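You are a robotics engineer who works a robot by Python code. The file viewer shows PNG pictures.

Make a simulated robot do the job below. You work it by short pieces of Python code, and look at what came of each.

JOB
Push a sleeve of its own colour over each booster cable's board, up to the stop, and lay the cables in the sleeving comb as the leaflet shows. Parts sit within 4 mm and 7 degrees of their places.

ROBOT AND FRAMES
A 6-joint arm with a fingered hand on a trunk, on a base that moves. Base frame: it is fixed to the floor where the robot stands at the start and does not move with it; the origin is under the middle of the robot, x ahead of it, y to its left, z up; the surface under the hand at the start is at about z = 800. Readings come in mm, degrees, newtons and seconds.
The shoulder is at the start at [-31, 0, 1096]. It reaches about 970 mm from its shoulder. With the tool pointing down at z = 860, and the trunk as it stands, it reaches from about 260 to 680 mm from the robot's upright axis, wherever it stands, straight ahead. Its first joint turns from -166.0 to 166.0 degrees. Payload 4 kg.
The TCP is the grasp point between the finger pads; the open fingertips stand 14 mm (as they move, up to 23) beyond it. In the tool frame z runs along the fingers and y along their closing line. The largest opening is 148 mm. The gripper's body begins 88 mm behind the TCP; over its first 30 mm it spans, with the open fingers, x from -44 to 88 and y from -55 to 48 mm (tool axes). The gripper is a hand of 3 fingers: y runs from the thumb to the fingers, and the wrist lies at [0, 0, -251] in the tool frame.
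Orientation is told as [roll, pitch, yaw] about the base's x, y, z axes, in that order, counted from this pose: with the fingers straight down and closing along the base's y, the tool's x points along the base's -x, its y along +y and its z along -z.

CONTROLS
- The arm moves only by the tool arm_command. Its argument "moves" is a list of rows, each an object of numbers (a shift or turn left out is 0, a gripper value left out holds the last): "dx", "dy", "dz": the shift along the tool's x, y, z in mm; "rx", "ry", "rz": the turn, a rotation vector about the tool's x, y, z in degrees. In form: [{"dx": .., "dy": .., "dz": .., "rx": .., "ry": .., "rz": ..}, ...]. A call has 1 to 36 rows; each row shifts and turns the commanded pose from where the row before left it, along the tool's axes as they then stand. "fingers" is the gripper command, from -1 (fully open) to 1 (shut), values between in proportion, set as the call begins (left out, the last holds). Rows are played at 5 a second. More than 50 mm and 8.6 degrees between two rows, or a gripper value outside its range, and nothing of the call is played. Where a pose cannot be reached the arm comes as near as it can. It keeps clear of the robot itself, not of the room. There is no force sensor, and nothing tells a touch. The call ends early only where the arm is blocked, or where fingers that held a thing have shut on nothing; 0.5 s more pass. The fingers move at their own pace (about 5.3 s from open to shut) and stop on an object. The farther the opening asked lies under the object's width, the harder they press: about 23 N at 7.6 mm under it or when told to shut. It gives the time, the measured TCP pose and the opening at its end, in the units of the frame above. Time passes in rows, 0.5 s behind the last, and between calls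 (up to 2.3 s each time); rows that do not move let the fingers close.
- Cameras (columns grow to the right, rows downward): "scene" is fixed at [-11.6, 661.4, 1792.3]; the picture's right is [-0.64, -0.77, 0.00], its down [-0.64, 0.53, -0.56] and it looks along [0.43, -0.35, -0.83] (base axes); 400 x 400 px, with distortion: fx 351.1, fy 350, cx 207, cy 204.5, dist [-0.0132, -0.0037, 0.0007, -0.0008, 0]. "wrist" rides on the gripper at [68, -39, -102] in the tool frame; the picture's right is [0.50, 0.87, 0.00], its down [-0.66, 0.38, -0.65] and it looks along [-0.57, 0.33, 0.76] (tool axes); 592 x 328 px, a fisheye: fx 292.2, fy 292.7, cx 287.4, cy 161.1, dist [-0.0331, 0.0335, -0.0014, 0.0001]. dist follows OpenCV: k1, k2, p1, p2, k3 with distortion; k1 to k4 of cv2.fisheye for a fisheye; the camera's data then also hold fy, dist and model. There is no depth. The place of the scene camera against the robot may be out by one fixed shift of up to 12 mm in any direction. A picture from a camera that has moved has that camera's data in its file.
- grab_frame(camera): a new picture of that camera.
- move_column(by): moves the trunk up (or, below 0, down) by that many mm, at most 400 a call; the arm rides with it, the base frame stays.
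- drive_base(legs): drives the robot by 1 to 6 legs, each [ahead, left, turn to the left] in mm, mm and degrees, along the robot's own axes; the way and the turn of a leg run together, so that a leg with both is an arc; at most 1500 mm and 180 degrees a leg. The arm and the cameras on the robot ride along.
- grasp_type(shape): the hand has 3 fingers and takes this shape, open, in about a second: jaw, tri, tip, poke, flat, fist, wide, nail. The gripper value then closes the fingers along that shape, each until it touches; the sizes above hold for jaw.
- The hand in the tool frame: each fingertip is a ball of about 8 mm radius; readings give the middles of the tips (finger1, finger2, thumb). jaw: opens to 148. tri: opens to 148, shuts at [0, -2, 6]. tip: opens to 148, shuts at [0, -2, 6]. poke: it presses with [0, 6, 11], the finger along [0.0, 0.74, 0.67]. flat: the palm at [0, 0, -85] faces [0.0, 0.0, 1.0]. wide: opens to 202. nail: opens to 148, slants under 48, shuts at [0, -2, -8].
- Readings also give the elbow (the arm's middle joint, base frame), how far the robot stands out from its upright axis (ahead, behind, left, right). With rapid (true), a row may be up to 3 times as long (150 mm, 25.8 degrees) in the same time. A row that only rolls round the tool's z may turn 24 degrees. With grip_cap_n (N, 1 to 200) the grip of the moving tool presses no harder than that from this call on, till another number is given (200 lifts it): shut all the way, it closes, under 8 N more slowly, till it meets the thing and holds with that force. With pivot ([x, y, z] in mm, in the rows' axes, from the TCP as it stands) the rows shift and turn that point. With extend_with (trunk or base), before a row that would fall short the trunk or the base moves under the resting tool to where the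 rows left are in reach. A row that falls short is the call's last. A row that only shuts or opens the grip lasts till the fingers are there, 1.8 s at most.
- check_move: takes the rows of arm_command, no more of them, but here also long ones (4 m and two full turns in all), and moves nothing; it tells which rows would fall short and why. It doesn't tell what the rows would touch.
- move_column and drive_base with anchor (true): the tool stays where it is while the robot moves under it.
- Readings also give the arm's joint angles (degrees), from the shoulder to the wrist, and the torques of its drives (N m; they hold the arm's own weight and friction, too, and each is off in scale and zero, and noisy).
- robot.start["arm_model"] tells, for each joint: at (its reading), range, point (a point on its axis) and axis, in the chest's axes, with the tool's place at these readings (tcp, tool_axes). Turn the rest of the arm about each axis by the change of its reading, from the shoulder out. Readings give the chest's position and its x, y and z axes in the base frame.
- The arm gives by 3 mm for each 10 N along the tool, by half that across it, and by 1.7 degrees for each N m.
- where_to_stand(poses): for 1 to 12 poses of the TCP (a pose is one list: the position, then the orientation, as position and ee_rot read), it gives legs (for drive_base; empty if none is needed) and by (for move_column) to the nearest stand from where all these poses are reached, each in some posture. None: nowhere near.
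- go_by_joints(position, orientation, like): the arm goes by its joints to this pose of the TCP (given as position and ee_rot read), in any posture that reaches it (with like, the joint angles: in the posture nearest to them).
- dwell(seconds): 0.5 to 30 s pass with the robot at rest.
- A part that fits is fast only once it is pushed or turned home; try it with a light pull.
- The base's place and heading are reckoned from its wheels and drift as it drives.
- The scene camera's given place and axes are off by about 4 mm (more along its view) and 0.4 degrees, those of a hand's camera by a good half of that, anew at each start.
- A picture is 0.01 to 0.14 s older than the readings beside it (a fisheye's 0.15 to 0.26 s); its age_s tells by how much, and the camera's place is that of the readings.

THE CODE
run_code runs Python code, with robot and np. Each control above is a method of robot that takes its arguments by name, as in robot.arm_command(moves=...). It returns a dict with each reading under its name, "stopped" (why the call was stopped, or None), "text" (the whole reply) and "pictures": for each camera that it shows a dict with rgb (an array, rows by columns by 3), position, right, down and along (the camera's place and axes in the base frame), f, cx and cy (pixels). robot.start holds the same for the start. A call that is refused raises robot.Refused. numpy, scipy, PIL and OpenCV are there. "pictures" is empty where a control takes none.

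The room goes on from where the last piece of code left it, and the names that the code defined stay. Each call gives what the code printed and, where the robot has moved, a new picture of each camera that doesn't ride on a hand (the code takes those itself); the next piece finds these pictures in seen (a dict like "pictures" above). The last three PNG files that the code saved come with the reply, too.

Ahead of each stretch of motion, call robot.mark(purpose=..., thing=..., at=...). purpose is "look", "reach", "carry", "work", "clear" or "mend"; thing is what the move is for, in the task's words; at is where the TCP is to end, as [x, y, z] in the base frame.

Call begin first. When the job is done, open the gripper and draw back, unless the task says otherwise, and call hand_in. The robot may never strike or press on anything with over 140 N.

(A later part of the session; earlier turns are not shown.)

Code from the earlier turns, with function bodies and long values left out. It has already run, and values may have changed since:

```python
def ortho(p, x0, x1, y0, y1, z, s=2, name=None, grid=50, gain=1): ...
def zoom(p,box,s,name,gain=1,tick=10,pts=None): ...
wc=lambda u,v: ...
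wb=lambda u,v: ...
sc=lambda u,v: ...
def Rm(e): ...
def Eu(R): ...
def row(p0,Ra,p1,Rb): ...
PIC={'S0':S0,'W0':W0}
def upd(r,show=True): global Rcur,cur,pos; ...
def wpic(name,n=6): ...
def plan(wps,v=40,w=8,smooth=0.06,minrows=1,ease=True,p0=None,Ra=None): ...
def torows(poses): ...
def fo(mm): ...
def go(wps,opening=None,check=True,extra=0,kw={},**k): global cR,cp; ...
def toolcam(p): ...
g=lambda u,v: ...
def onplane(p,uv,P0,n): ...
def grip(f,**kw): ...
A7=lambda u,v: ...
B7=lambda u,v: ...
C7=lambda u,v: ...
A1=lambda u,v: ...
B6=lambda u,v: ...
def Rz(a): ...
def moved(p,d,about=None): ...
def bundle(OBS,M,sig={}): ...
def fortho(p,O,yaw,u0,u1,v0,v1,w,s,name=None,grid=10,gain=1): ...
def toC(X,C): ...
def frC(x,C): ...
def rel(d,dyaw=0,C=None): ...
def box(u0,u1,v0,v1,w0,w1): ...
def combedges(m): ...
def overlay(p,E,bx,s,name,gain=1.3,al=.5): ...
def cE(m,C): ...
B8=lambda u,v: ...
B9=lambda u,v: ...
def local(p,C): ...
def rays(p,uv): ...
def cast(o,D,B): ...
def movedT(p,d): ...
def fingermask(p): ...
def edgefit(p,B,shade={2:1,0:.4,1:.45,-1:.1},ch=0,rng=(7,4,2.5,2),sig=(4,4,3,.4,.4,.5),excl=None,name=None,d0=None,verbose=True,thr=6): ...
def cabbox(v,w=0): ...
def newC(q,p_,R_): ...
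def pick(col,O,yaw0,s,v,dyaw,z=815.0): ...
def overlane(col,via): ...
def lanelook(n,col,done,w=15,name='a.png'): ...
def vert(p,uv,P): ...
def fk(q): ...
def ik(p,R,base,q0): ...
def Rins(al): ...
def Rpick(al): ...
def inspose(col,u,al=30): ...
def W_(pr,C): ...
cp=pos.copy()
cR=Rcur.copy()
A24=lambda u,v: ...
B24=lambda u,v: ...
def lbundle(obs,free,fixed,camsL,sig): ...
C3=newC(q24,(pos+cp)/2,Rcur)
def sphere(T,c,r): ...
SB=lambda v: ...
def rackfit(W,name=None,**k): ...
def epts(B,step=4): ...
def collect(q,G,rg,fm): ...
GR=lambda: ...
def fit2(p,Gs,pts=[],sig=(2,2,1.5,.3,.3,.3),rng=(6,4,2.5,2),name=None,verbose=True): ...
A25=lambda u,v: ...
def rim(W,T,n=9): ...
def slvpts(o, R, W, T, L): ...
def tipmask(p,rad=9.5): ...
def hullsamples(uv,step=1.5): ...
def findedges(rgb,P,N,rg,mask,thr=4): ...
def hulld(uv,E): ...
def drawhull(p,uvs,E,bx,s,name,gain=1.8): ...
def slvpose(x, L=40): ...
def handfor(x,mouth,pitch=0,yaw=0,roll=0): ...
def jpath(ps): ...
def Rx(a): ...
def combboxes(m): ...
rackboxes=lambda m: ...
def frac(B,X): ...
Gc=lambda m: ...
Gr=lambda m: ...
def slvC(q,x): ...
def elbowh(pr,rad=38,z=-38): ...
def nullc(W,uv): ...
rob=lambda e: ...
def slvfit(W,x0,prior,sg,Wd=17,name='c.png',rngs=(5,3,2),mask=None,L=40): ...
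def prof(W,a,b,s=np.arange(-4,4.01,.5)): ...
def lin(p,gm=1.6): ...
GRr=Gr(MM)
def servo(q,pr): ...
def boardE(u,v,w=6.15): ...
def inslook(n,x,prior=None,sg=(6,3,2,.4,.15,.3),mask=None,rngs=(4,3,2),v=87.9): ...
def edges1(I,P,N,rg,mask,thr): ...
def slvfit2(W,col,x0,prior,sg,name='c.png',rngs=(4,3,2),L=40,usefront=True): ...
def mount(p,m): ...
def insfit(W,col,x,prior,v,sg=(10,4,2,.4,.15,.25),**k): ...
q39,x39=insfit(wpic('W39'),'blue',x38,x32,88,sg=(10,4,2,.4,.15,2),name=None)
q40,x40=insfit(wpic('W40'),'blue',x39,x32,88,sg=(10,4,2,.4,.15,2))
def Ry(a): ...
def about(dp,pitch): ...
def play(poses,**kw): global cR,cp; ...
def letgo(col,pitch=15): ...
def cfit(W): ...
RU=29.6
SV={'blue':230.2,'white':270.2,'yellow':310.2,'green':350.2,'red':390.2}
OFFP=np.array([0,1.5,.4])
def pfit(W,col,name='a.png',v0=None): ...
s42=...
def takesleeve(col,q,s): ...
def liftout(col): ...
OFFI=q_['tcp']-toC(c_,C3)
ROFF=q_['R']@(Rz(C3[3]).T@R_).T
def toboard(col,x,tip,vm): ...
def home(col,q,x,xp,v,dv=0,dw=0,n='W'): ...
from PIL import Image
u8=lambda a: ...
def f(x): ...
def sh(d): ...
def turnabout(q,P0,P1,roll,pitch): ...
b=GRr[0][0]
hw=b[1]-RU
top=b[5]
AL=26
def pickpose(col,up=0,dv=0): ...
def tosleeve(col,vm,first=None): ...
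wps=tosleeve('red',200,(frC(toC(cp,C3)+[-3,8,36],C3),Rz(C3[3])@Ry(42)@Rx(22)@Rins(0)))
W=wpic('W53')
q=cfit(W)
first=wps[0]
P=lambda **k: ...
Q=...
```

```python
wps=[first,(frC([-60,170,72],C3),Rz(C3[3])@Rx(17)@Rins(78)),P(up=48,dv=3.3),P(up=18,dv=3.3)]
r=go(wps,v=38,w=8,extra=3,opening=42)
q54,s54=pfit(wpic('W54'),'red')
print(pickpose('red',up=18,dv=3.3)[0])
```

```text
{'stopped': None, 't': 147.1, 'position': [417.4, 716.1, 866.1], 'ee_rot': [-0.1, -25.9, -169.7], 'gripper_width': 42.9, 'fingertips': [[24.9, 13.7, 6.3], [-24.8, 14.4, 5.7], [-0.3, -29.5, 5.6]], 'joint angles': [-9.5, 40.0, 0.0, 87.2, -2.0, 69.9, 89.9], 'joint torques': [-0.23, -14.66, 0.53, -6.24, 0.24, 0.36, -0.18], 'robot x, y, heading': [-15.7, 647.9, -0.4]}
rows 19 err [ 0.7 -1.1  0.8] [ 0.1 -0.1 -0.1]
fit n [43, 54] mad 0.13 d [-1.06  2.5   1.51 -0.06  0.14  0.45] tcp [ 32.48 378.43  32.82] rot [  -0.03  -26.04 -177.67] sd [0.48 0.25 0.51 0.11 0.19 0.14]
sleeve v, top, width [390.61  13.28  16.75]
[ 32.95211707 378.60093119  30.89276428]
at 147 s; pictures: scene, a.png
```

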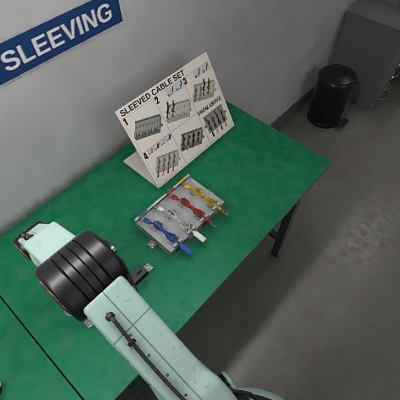

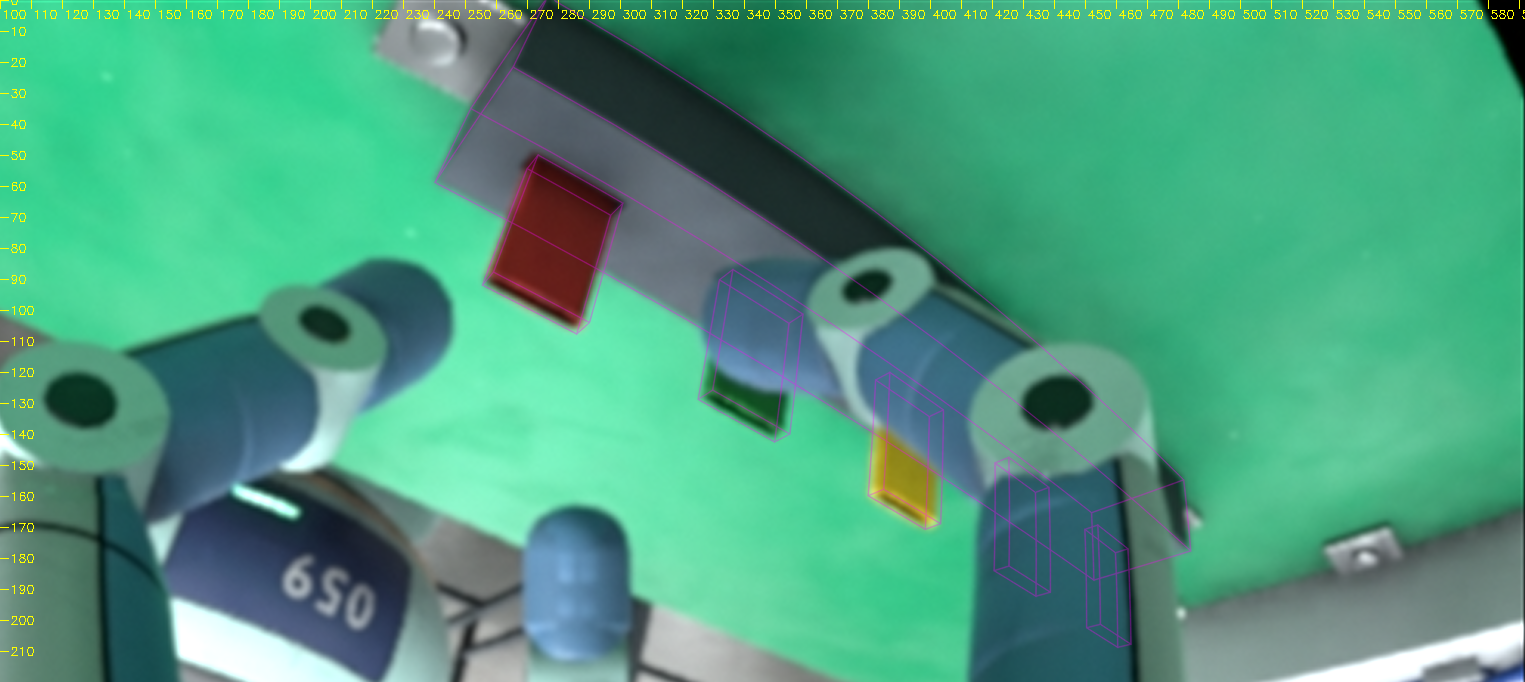

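```python
tgt=pickpose('red',up=-.2,dv=s54[0]-SV['red'])[0];d=tgt-q54['tcp'];print(d.round(2))
r=go([rel(d+[0,3.3,11],0,C3),rel(d+[0,3,3],0,C3),rel(d,0,C3)],v=5,extra=2)
q55,s55=pfit(wpic('W55'),'red');print(tgt,(q55['tcp']+q55['R']@[0,-15,6]).round(2))
```

```text
[  0.47  -2.71 -20.12]
{'stopped': None, 't': 148.8, 'position': [417.4, 714.2, 845.2], 'ee_rot': [-0.1, -25.9, -169.7], 'gripper_width': 42.9, 'fingertips': [[24.9, 13.7, 6.3], [-24.8, 14.4, 5.7], [-0.3, -29.5, 5.6]], 'joint angles': [-9.2, 42.2, 0.0, 86.9, -2.1, 68.0, 89.7], 'joint torques': [-0.77, -14.64, 0.31, -5.98, 0.17, 0.45, -0.09], 'robot x, y, heading': [-15.7, 647.9, -0.4]}
rows 8 err [-0.1 -0.4  0. ] [ 0.1 -0.1 -0.1]
fit n [34, 39] mad 0.12 d [0.25 1.48 1.73 0.02 0.09 0.41] tcp [ 33.51 375.52  12.13] rot [  -0.12  -25.99 -177.67] sd [0.45 0.29 0.44 0.11 0.17 0.15]
sleeve v, top, width [389.14  13.96  17.43]
[ 32.95211707 375.71221683  12.69276428] [ 30.28 390.42   6.77]
at 149 s; pictures: scene, a.png
```

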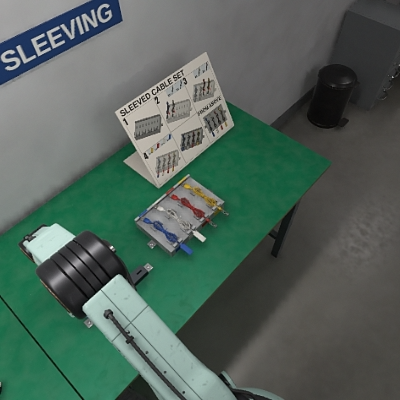

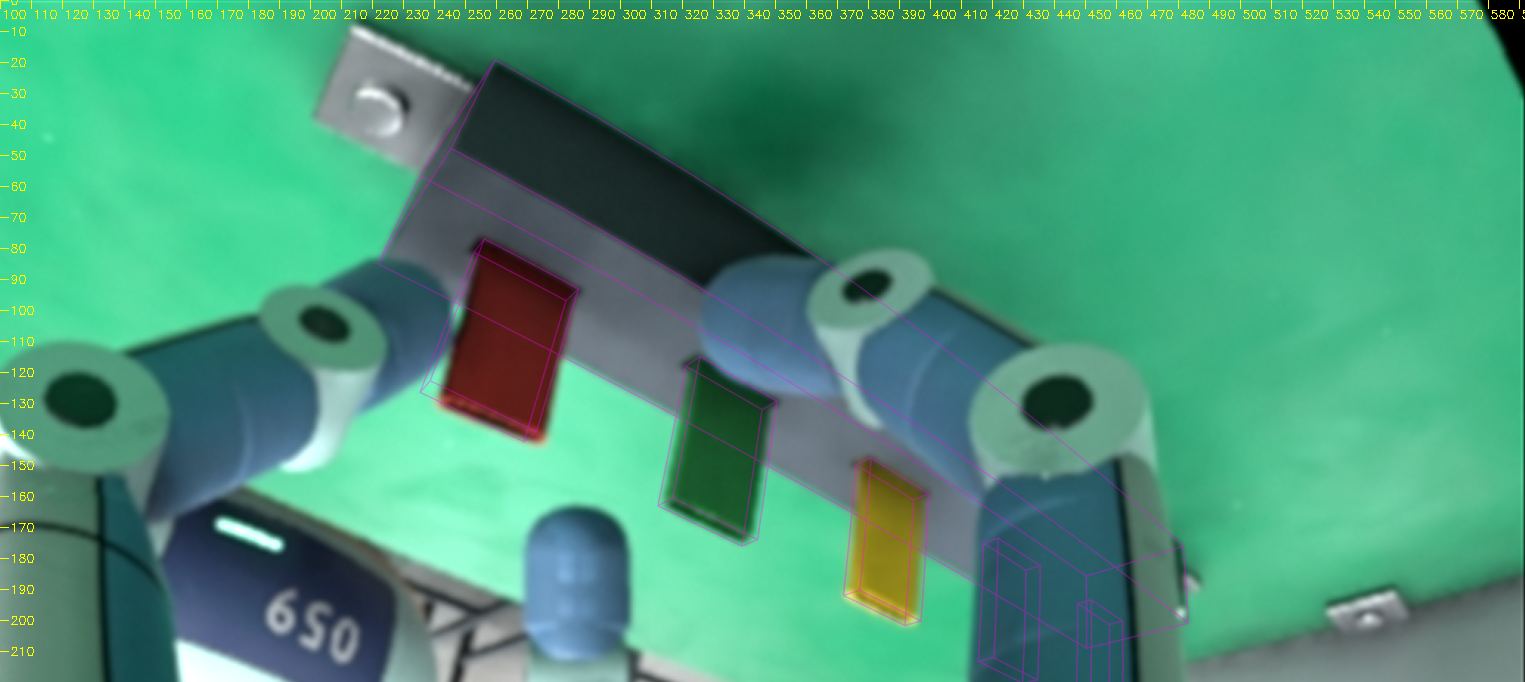

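```python
p_=rel([-.3,0,.3],0,C3)
r=play([p_]*11,fingers=1,grip_cap_n=6)
W=wpic('W56');q56,s56=pfit(W,'red');print((q56['tcp']+q56['R']@[0,-12,6]).round(2))
Image.fromarray(np.hstack([zoom(PIC[n],(225,40,325,170),5,None,1.5) for n in('W30','W43','W56')])).save('b.png')
```

```text
{'stopped': None, 't': 153.2, 'position': [416.8, 715.3, 846.7], 'ee_rot': [-0.2, -25.9, -169.7], 'gripper_width': 18.0, 'fingertips': [[5.8, 2.6, 5.0], [-5.9, 1.8, 4.9], [0.0, -25.7, 5.7]], 'joint angles': [-9.2, 42.0, 0.0, 87.1, -2.1, 68.0, 89.7], 'joint torques': [0.69, -14.48, 0.31, -6.27, -0.19, 0.67, -0.17], 'robot x, y, heading': [-15.7, 647.9, -0.4]}
fit n [45, 52] mad 0.13 d [ 0.1   0.68  1.21 -0.01  0.08  0.4 ] tcp [ 32.93 375.9   13.12] rot [  -0.19  -25.98 -177.7 ] sd [0.57 0.25 0.6  0.14 0.17 0.17]
sleeve v, top, width [389.37  15.16  17.02]
[ 29.84 387.81   7.76]
at 153 s; pictures: scene, a.png, b.png
```

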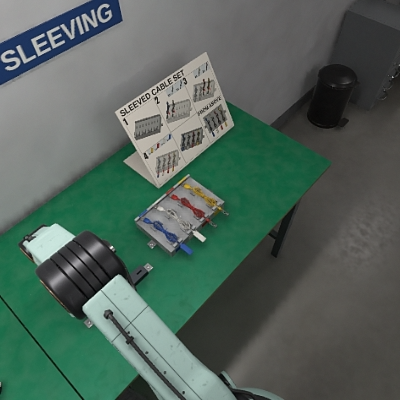

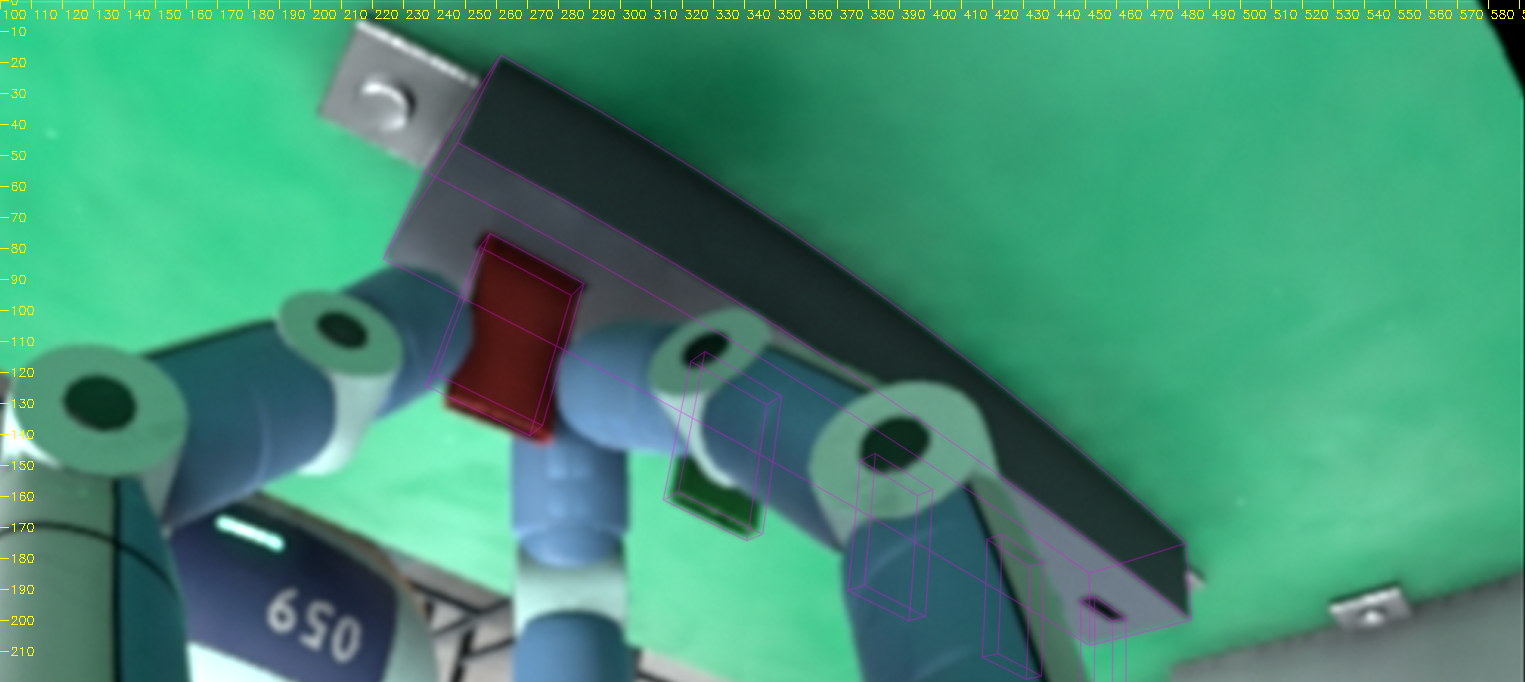

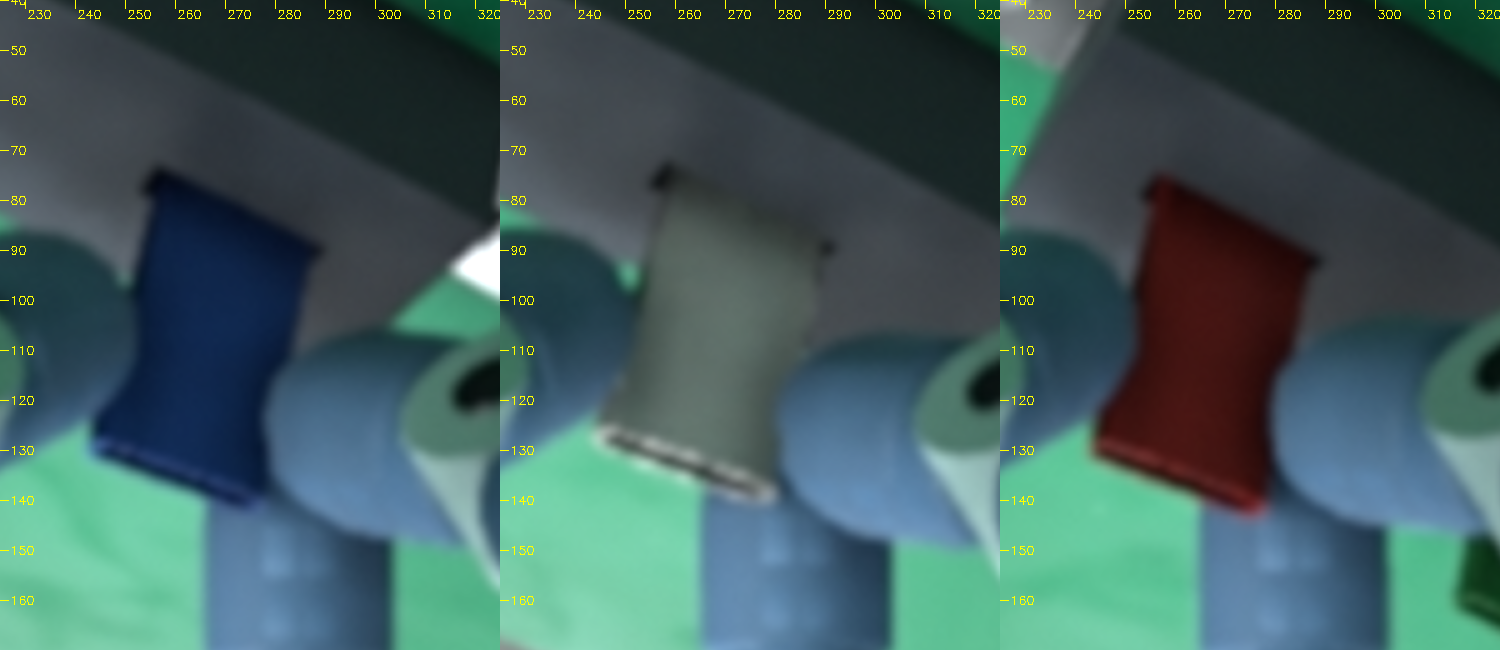

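```python
r=liftout('red')
W=wpic('W57');x57=slvfit(W,[19,2,-1,-12.2,0,7.3],[18,2,0,-12.2,0,7.3],(10,5,3,.5,.3,2),Wd=16.7,rngs=(7,5,3,2))
```

```text
{'stopped': None, 't': 155.1, 'position': [416.1, 714.5, 881.9], 'ee_rot': [-0.1, -25.9, -169.6], 'gripper_width': 15.9, 'fingertips': [[4.2, 3.5, 4.9], [-3.9, 2.1, 3.6], [0.0, -25.7, 5.7]], 'joint angles': [-9.4, 38.4, 0.0, 87.1, -2.0, 71.5, 89.7], 'joint torques': [-1.01, -13.87, 0.45, -7.05, 0.15, 0.57, -0.12], 'robot x, y, heading': [-15.7, 647.9, -0.4]}
rows 8 err [-1.  -1.   0.4] [ 0.1 -0.1 -0. ]
sleeve [ 15.44  -0.81  -6.08 -11.77   0.21   6.88] n 76 mad 0.16 mean 0.11 mouth [  9.1 -11.3  37.9]
at 155 s; pictures: scene, c.png
```

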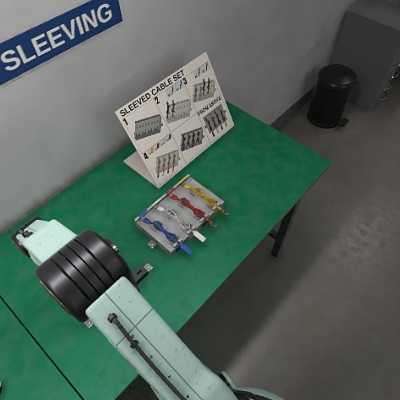

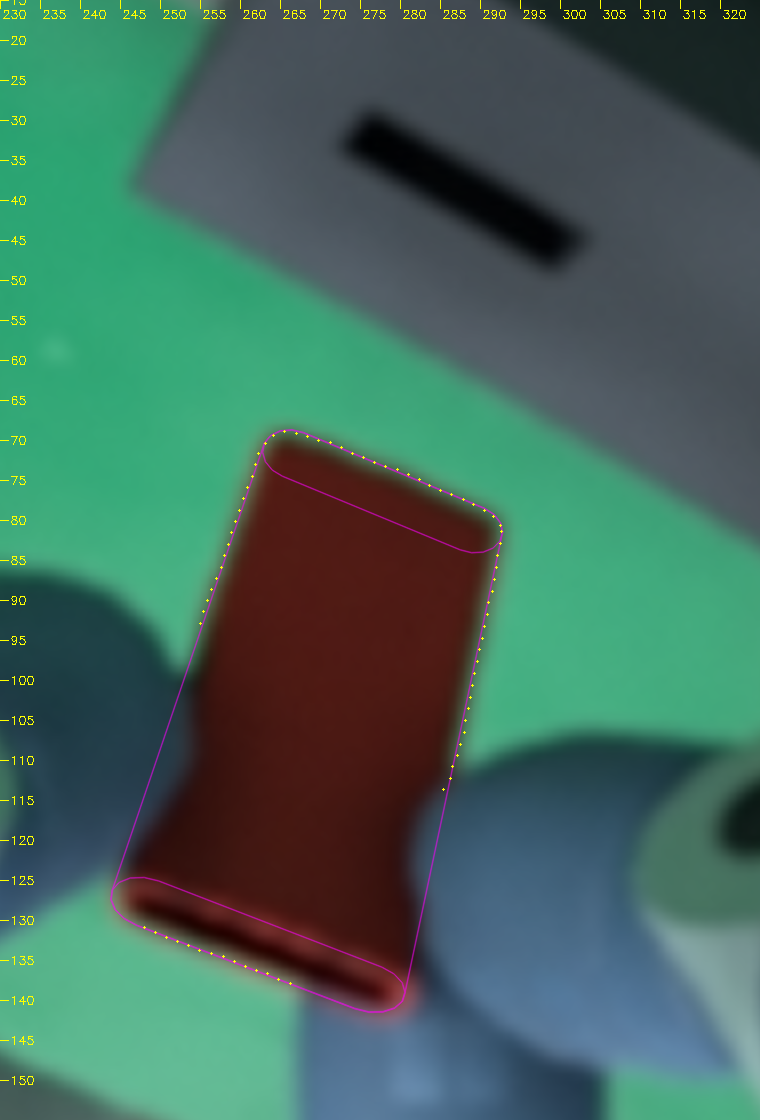

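```python
def boardway(x,tip,vm,ro,al,sag=[4,1,1,0,0,0]):
    pr=handfor(x-sag,[tip[0]-6,tip[1],6.5],2,0,-1);pre=W_((pr[0]-OFFI,ROFF.T@pr[1]),C3)
    pr2=W_((pr[0]-OFFI+[-7,5,16],Ry(7)@pr[1]),C3)
    return [(frC([-70,vm,68],C3),Rz(C3[3])@Rx(ro)@Rins(al)),pr2,pre],pr
o,Rs=slvpose(x57);mt_=o+40*Rs[:,0]
for vm,ro,al in ((110,10,62),(110,15,70),(140,17,78),(80,10,62),(110,12,78)):
    w_,pr=boardway(x57,(-46.5,-30.8),vm,ro,al);ps=plan(w_,v=40,w=8);Q=jpath(ps)
    print(vm,ro,al,len(ps),np.abs(np.diff(Q,axis=0)).max(0).round(0),Q[:,4].min().round(0),elbowh(pr).round(1))
w_,pr=boardway(x57,(-46.5,-30.8),110,15,70)
print(np.array([toC(p+R@mt_,C3) for p,R in plan(w_,v=40,w=8)]).round(0).tolist());print(Q[-1].round(0))
```

```text
110 10 62 15 [ 8.  7.  9. 18. 11. 24.] 29.0 16.5
110 15 70 16 [ 8.  7.  8. 12.  9. 17.] 37.0 16.5
140 17 78 16 [ 8.  7.  8. 13.  9. 17.] 42.0 16.5
80 10 62 16 [ 8.  7.  8. 15.  9. 21.] 31.0 16.5
110 12 78 17 [ 7.  7.  7. 14.  8. 18.] 38.0 16.5
[[19.0, 369.0, 10.0], [10.0, 335.0, 13.0], [0.0, 301.0, 16.0], [-9.0, 266.0, 20.0], [-19.0, 232.0, 24.0], [-29.0, 197.0, 29.0], [-39.0, 162.0, 34.0], [-46.0, 130.0, 37.0], [-49.0, 104.0, 35.0], [-50.0, 80.0, 31.0], [-51.0, 56.0, 28.0], [-52.0, 33.0, 25.0], [-55.0, 9.0, 23.0], [-56.0, -13.0, 19.0], [-54.0, -27.0, 12.0], [-52.0, -31.0, 8.0]]
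[ 65.  59. 108. 103.  82. -73.]
at 155 s; pictures: none, as the robot has not moved
```

```python
w_=[rel([-8,-8,20],0,C3)]+w_
ps=plan(w_,v=40,w=8);print(np.array([toC(p+R@mt_,C3) for p,R in ps[:5]]).round(0).tolist())
robot.mark(purpose='carry',thing='red sleeve',at=[float(a) for a in w_[-1][0]])
r=go(w_,v=40,w=8,extra=4)
q58,x58=insfit(wpic('W58'),'red',x57-[4,1,1,0,0,0],x57,-30)
```

```text
[[18.0, 375.0, 19.0], [8.0, 346.0, 28.0], [-1.0, 311.0, 29.0], [-10.0, 276.0, 30.0], [-19.0, 240.0, 31.0]]
{'stopped': None, 't': 159.2, 'position': [355.2, 282.4, 840.2], 'ee_rot': [-24.6, 75.1, 166.0], 'gripper_width': 16.7, 'fingertips': [[4.8, 4.3, 5.7], [-3.6, 2.1, 5.7], [0.0, -25.7, 5.7]], 'joint angles': [65.0, 58.9, 0.0, 108.2, 101.9, 82.4, -72.9], 'joint torques': [3.29, -13.84, 0.44, -2.3, 0.3, 1.08, -0.06], 'robot x, y, heading': [-15.7, 647.9, -0.4]}
rows 20 err [-0.6 -1.1 -1.4] [0.  0.2 0. ]
fit n [95] mad 0.13 d [ 0.39  0.06  2.03 -0.11 -0.04 -0.03] tcp [-90.88 -43.5    8.43] rot [-24.02  74.88 158.44] sd [0.56 0.32 0.43 0.14 0.16 0.15]
sleeve [ 14.63   1.46  -7.32 -11.46   0.23   6.87  17.28] n 75 mad 0.12 mouth [  8.5 -12.3  38. ]
mouth [-52.33 -29.99   8.87] yaw,pitch,roll [ 3.1 -0.7 -1.2]
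at 159 s; pictures: scene, c.png, b.png
```

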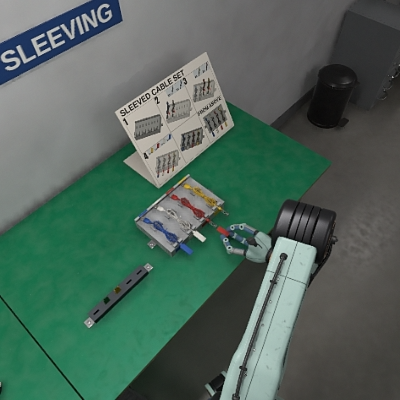

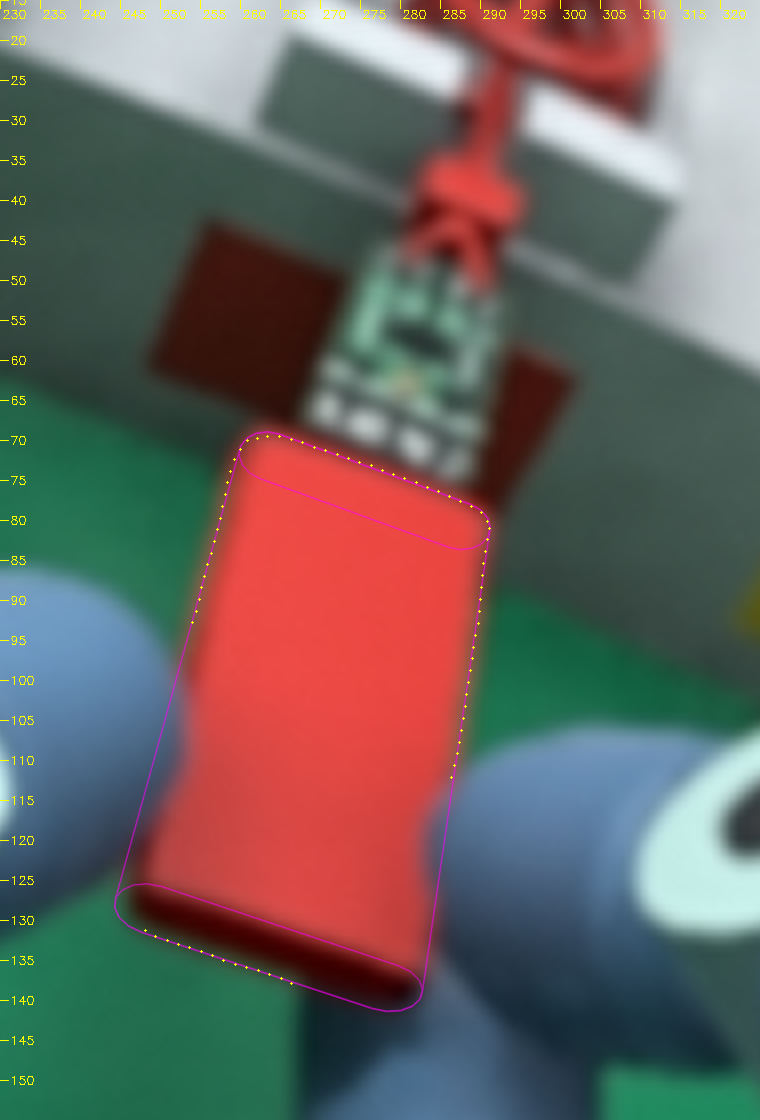

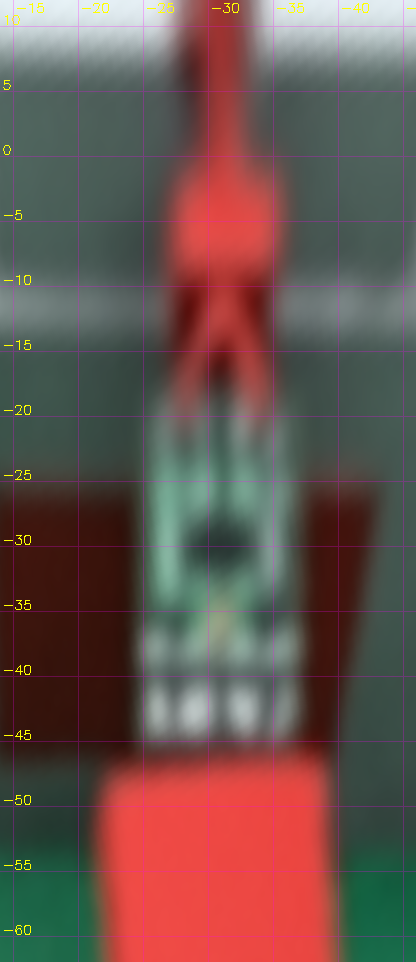

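```python
pr=handfor(x58,[-49,-30.7,6.6],2,0,-1.5);print(elbowh(pr))
robot.mark(purpose='work',thing='red sleeve',at=[float(a) for a in frC([-48,-43,7],C3)])
r=go([servo(q58,pr)],v=2,w=2,extra=3)
q59,x59=insfit(wpic('W59'),'red',x58,x57,-30)
```

```text
19.605256018303848
{'stopped': None, 't': 160.7, 'position': [357.7, 285.4, 840.7], 'ee_rot': [-19.5, 72.9, 167.5], 'gripper_width': 16.7, 'fingertips': [[4.8, 4.3, 5.7], [-3.6, 2.1, 5.7], [0.0, -25.7, 5.7]], 'joint angles': [64.0, 56.6, 0.0, 111.9, 105.9, 79.4, -74.3], 'joint torques': [3.26, -12.97, 0.46, -2.65, 0.3, 1.16, -0.1], 'robot x, y, heading': [-15.7, 647.9, -0.4]}
rows 7 err [-0.5  0.1 -0.6] [-0.1 -0.  -0.3]
fit n [89] mad 0.13 d [-0.23 -0.71  1.32 -0.07 -0.    0.07] tcp [-88.59 -41.67   8.22] rot [-19.08  72.63 159.88] sd [0.56 0.32 0.45 0.14 0.17 0.16]
sleeve [ 14.9    1.41  -7.4  -11.46   0.24   6.84  17.28] n 76 mad 0.12 mouth [  8.6 -12.3  38. ]
mouth [-49.31 -30.45   6.96] yaw,pitch,roll [-0.3  1.6 -1.8]
at 161 s; pictures: scene, c.png, b.png
```

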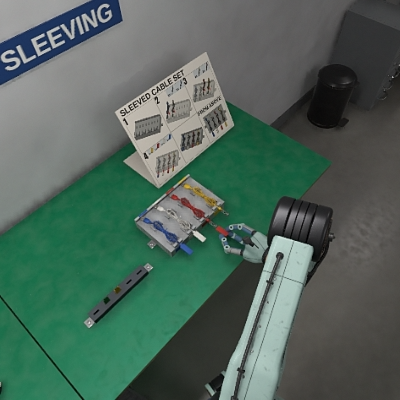

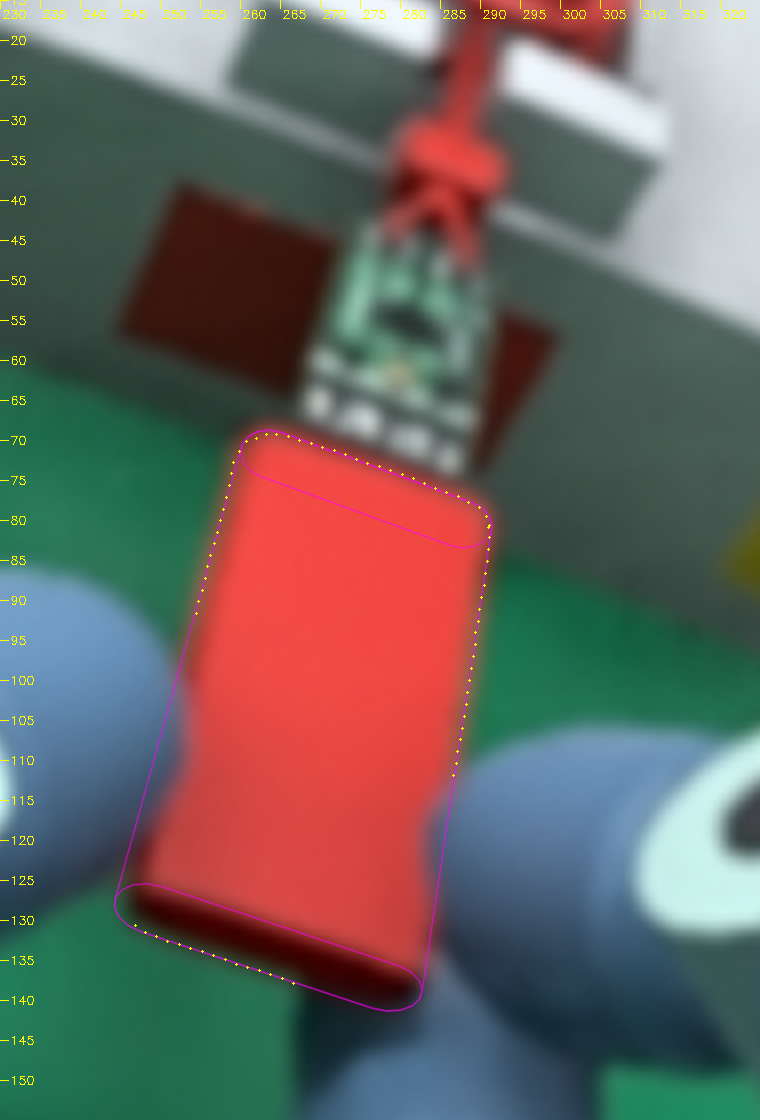

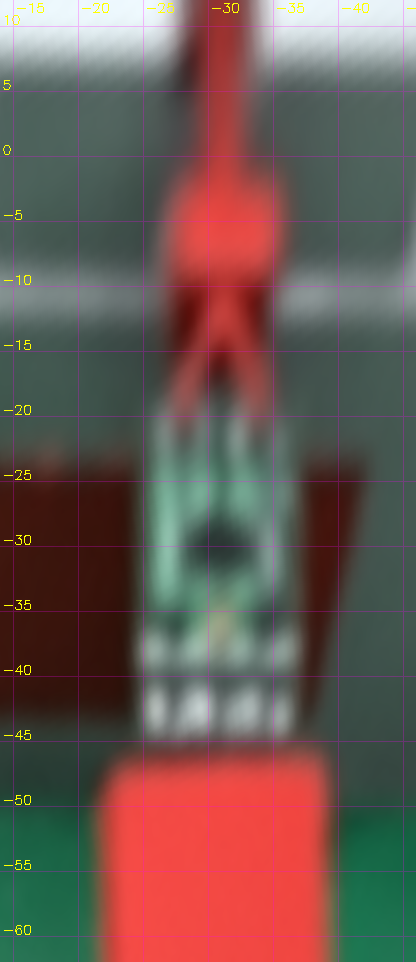

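```python
r=go([rel([1.5,-.35,-.35],0,C3),rel([7.5,-.4,-.45],0,C3)],v=1.7,extra=3,ease=False)
q60,x60=insfit(wpic('W60'),'red',x59,x57,-30)
```

```text
{'stopped': None, 't': 162.4, 'position': [364.1, 285.2, 841.5], 'ee_rot': [-19.7, 72.8, 167.6], 'gripper_width': 16.9, 'fingertips': [[4.8, 4.3, 5.7], [-3.6, 2.1, 5.7], [0.0, -25.7, 5.7]], 'joint angles': [63.1, 56.5, 0.0, 111.4, 106.7, 79.0, -73.8], 'joint torques': [3.61, -13.15, 0.48, -2.58, 0.31, 1.16, -0.14], 'robot x, y, heading': [-15.7, 647.9, -0.4]}
rows 8 err [-1.6 -0.8  0.7] [-0.   0.1  0. ]
fit n [98] mad 0.13 d [ 0.87 -0.44  0.61 -0.04 -0.04 -0.06] tcp [-81.19 -42.53   8.31] rot [-19.44  72.55 159.7 ] sd [0.51 0.28 0.41 0.13 0.15 0.15]
sleeve [ 13.39   1.16  -7.88 -11.39   0.27   6.75  17.32] n 74 mad 0.12 mouth [  7.9 -12.1  38.3]
mouth [-41.89 -31.32   6.2 ] yaw,pitch,roll [-0.2  3.1 -2.1]
at 162 s; pictures: scene, c.png, b.png
```

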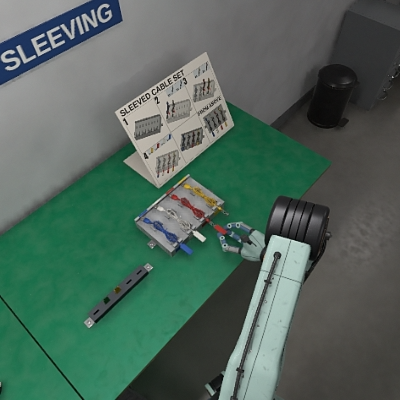

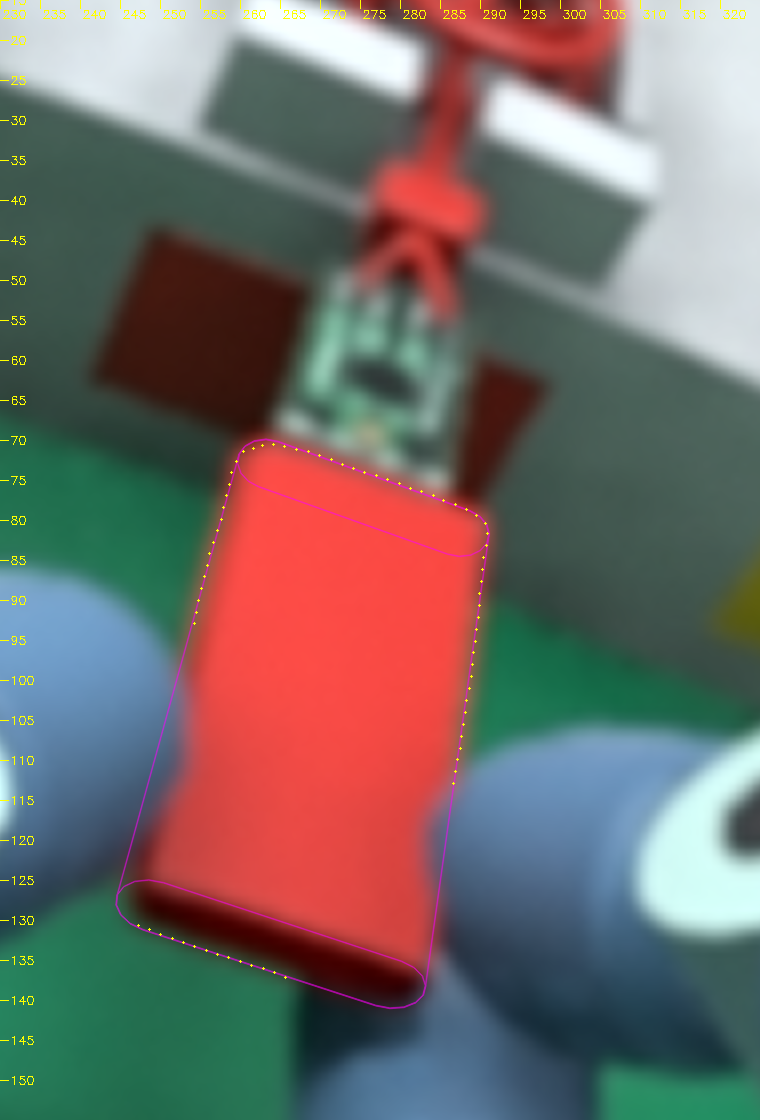

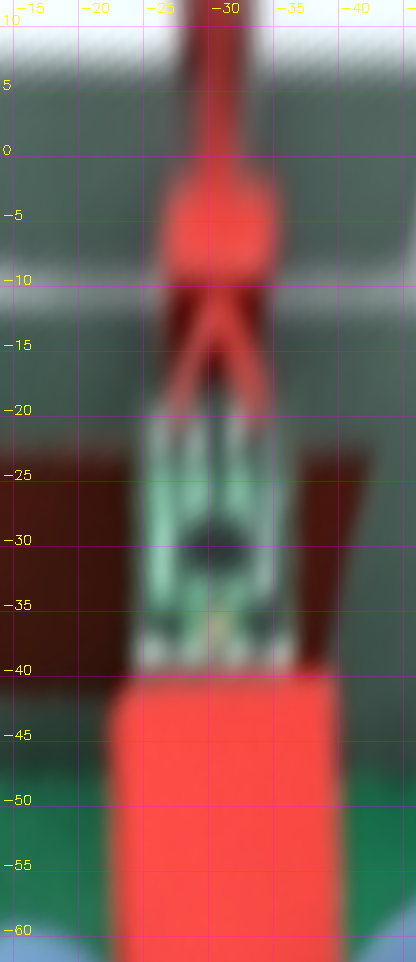

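```python
pin=lambda q:(q['tcp']+q['R']@[0,-12,6]).round(2)
print(pin(q60))
r=go([rel([8,.4,-.8],0,C3),rel([27,.6,-1.0],0,C3)],v=3.5,extra=3)
q61,x61=insfit(wpic('W61'),'red',x60,x57,-30);print(pin(q61))
```

```text
[-75.08 -30.6    7.82]
{'stopped': None, 't': 164.9, 'position': [391.5, 289.3, 839.6], 'ee_rot': [-19.7, 72.8, 167.6], 'gripper_width': 16.9, 'fingertips': [[4.8, 4.3, 5.7], [-3.6, 2.1, 5.7], [0.0, -25.7, 5.7]], 'joint angles': [59.9, 56.6, 0.0, 109.9, 109.6, 77.9, -72.6], 'joint torques': [3.35, -13.57, 0.5, -2.71, 0.29, 1.18, -0.11], 'robot x, y, heading': [-15.7, 647.9, -0.4]}
rows 12 err [-0.9 -1.2 -0.2] [-0.   0.1  0. ]
fit n [115] mad 0.13 d [-0.05 -0.18  1.1  -0.02 -0.07 -0.15] tcp [-54.4  -42.21   6.91] rot [-19.51  72.58 159.54] sd [0.33 0.22 0.29 0.11 0.15 0.14]
sleeve [ 15.65   1.3   -7.71 -11.37   0.25   6.81  17.35] n 75 mad 0.13 mouth [  9.1 -12.2  37.9]
mouth [-15.1  -31.13   6.1 ] yaw,pitch,roll [-0.4  0.9 -2. ]
[-48.27 -30.29   6.42]
at 165 s; pictures: scene, c.png, b.png
```

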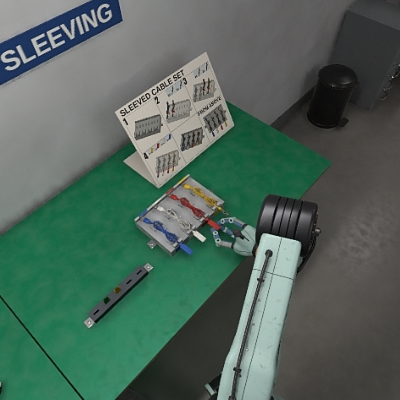

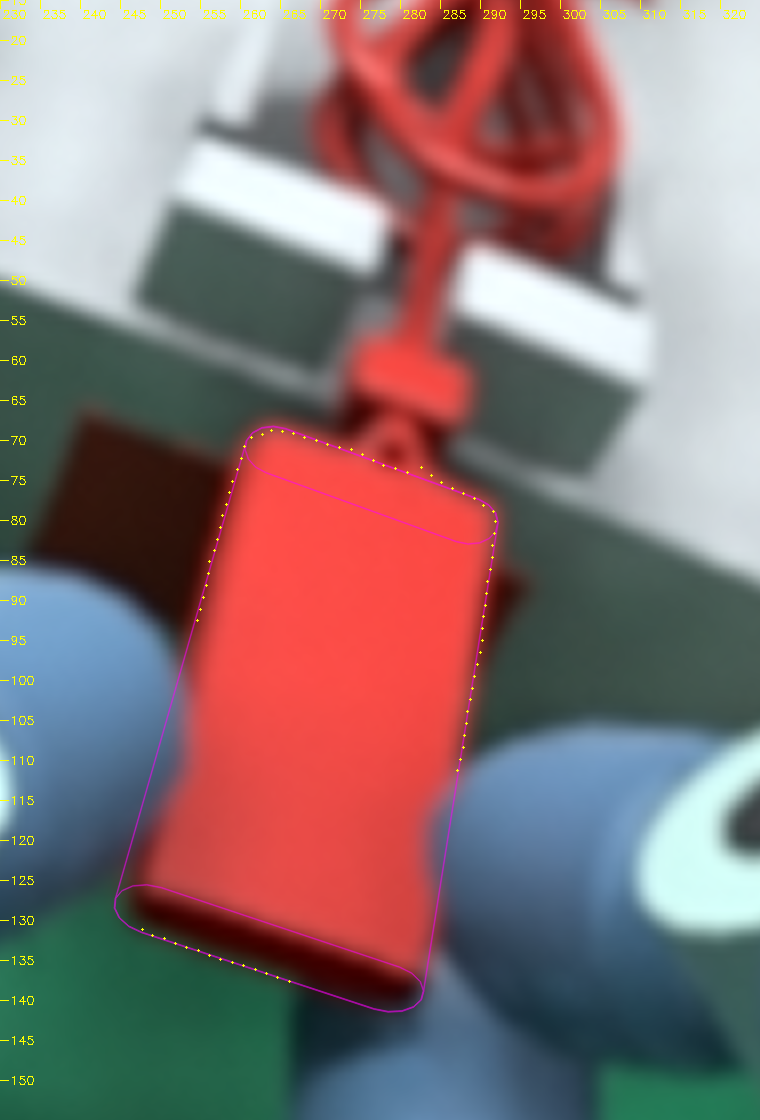

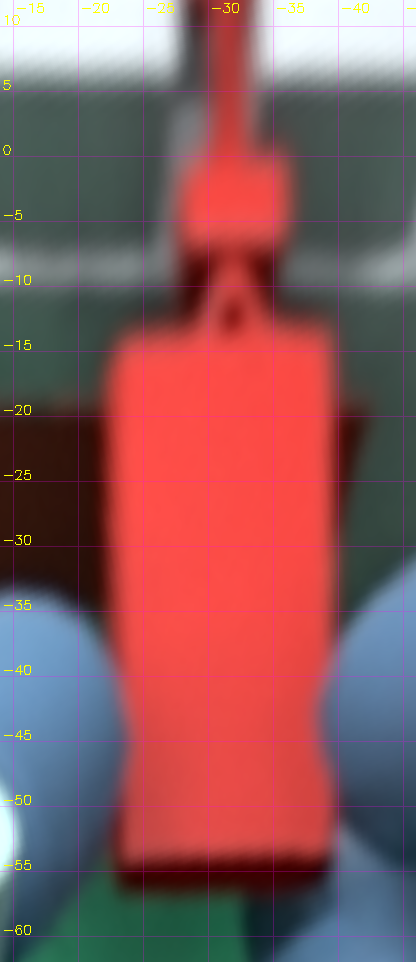

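```python
ps=[rel([a,0,.4*min(1,a/4)],0,C3) for a in (2.2,4.4,6,7,7.7,7.7,7.7)]
r=play(ps)
q62,x62=insfit(wpic('W62'),'red',x61,x57,-30,sg=(10,4,2,.4,.15,2));print(pin(q62))
Image.fromarray(np.hstack([ortho(q_,-58,30,v-15,v+15,6.95,12,None,5,1.2) for q_,v in((q61,-30),(q62,-30),(q39,90))])).save('b.png')
```

```text
{'stopped': None, 't': 166.8, 'position': [398.6, 290.1, 840.8], 'ee_rot': [-19.7, 72.8, 167.6], 'gripper_width': 16.4, 'fingertips': [[4.0, 4.0, 5.5], [-4.2, 0.5, 3.9], [-0.1, -24.7, 6.0]], 'joint angles': [59.0, 56.5, 0.0, 109.4, 110.3, 77.5, -72.1], 'joint torques': [2.67, -13.61, 0.23, -3.37, 0.34, 1.31, -0.11], 'robot x, y, heading': [-15.7, 647.9, -0.4]}
fit n [119] mad 0.13 d [ 0.11  0.41  0.41 -0.   -0.1  -0.04] tcp [-47.1  -41.87   7.41] rot [-19.6   72.6  159.57] sd [0.29 0.18 0.28 0.1  0.16 0.11]
sleeve [ 12.06  -0.11  -8.27 -11.08   0.25   4.99  17.67] n 70 mad 0.16 mouth [  7.6 -11.   40.2]
mouth [ -6.11 -31.65   4.42] yaw,pitch,roll [-1.3  4.4 -2.5]
[-41.   -29.93   6.93]
at 167 s; pictures: scene, c.png, b.png
```

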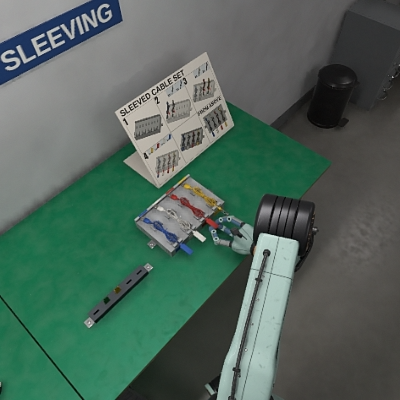

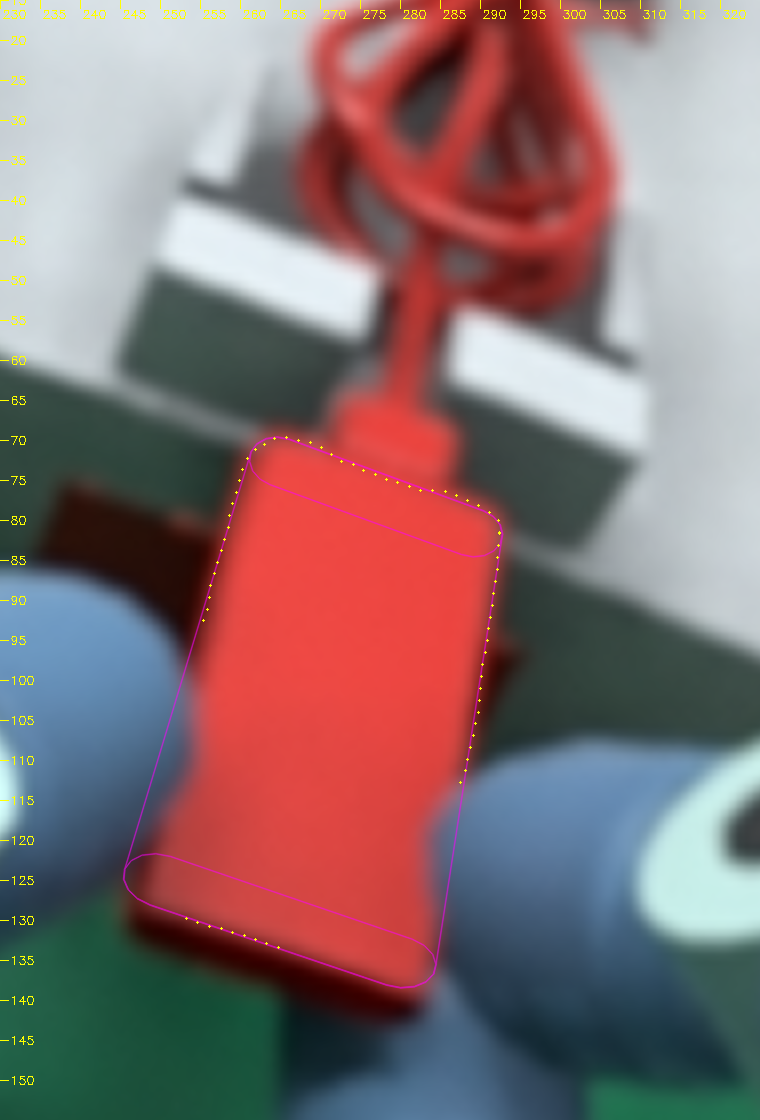

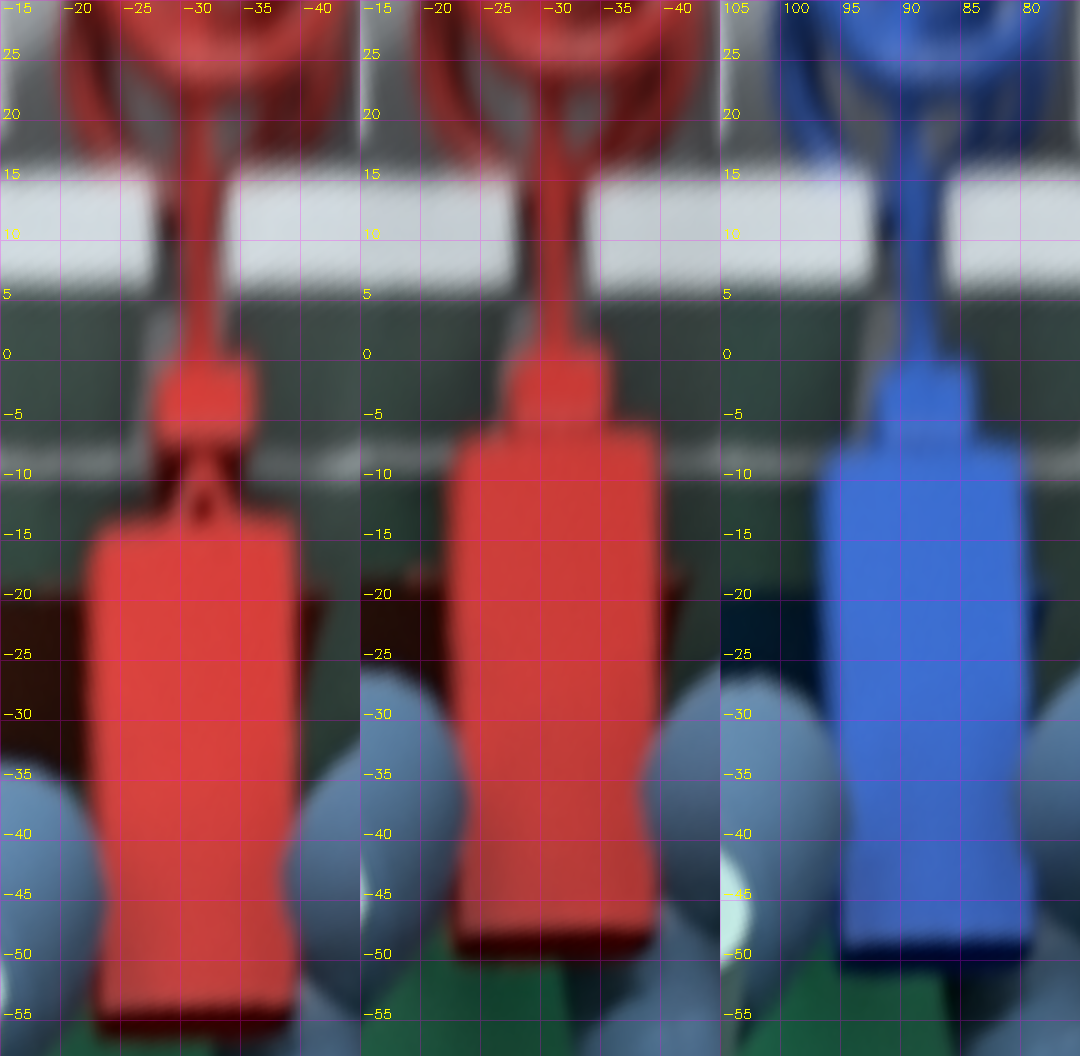

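```python
r=go([rel([-3.6,0,0],0,C3)],v=1.3,extra=3,ease=False)
q63,x63=insfit(wpic('W63'),'red',x61,x57,-30,sg=(10,4,2,.4,.15,1));print(pin(q63))
Image.fromarray(np.hstack([ortho(q_,-58,30,v-15,v+15,6.95,12,None,5,1.2) for q_,v in((q62,-30),(q63,-30),(q40,90))])).save('b.png')
```

```text
{'stopped': None, 't': 168.1, 'position': [395.8, 290.3, 840.7], 'ee_rot': [-19.7, 72.8, 167.6], 'gripper_width': 18.0, 'fingertips': [[4.0, 4.0, 5.5], [-4.3, 0.4, 5.1], [0.5, -24.5, 4.9]], 'joint angles': [59.3, 56.5, 0.0, 109.7, 110.1, 77.7, -72.3], 'joint torques': [3.03, -13.43, 0.57, -2.86, 0.31, 1.15, -0.12], 'robot x, y, heading': [-15.7, 647.9, -0.4]}
rows 6 err [-0.6 -0.8  0.5] [-0.   0.1  0. ]
fit n [117] mad 0.13 d [ 0.27 -0.13  0.49 -0.04 -0.06 -0.12] tcp [-49.68 -41.8    7.4 ] rot [-19.44  72.57 159.64] sd [0.32 0.2  0.29 0.11 0.15 0.13]
sleeve [ 16.85   1.37 -11.   -10.5    0.24   6.8   17.65] n 73 mad 0.25 mouth [  9.7 -11.3  37.7]
mouth [-10.41 -31.59   7.12] yaw,pitch,roll [-0.4 -0.2 -5.3]
[-43.56 -29.87   6.9 ]
at 168 s; pictures: scene, c.png, b.png
```

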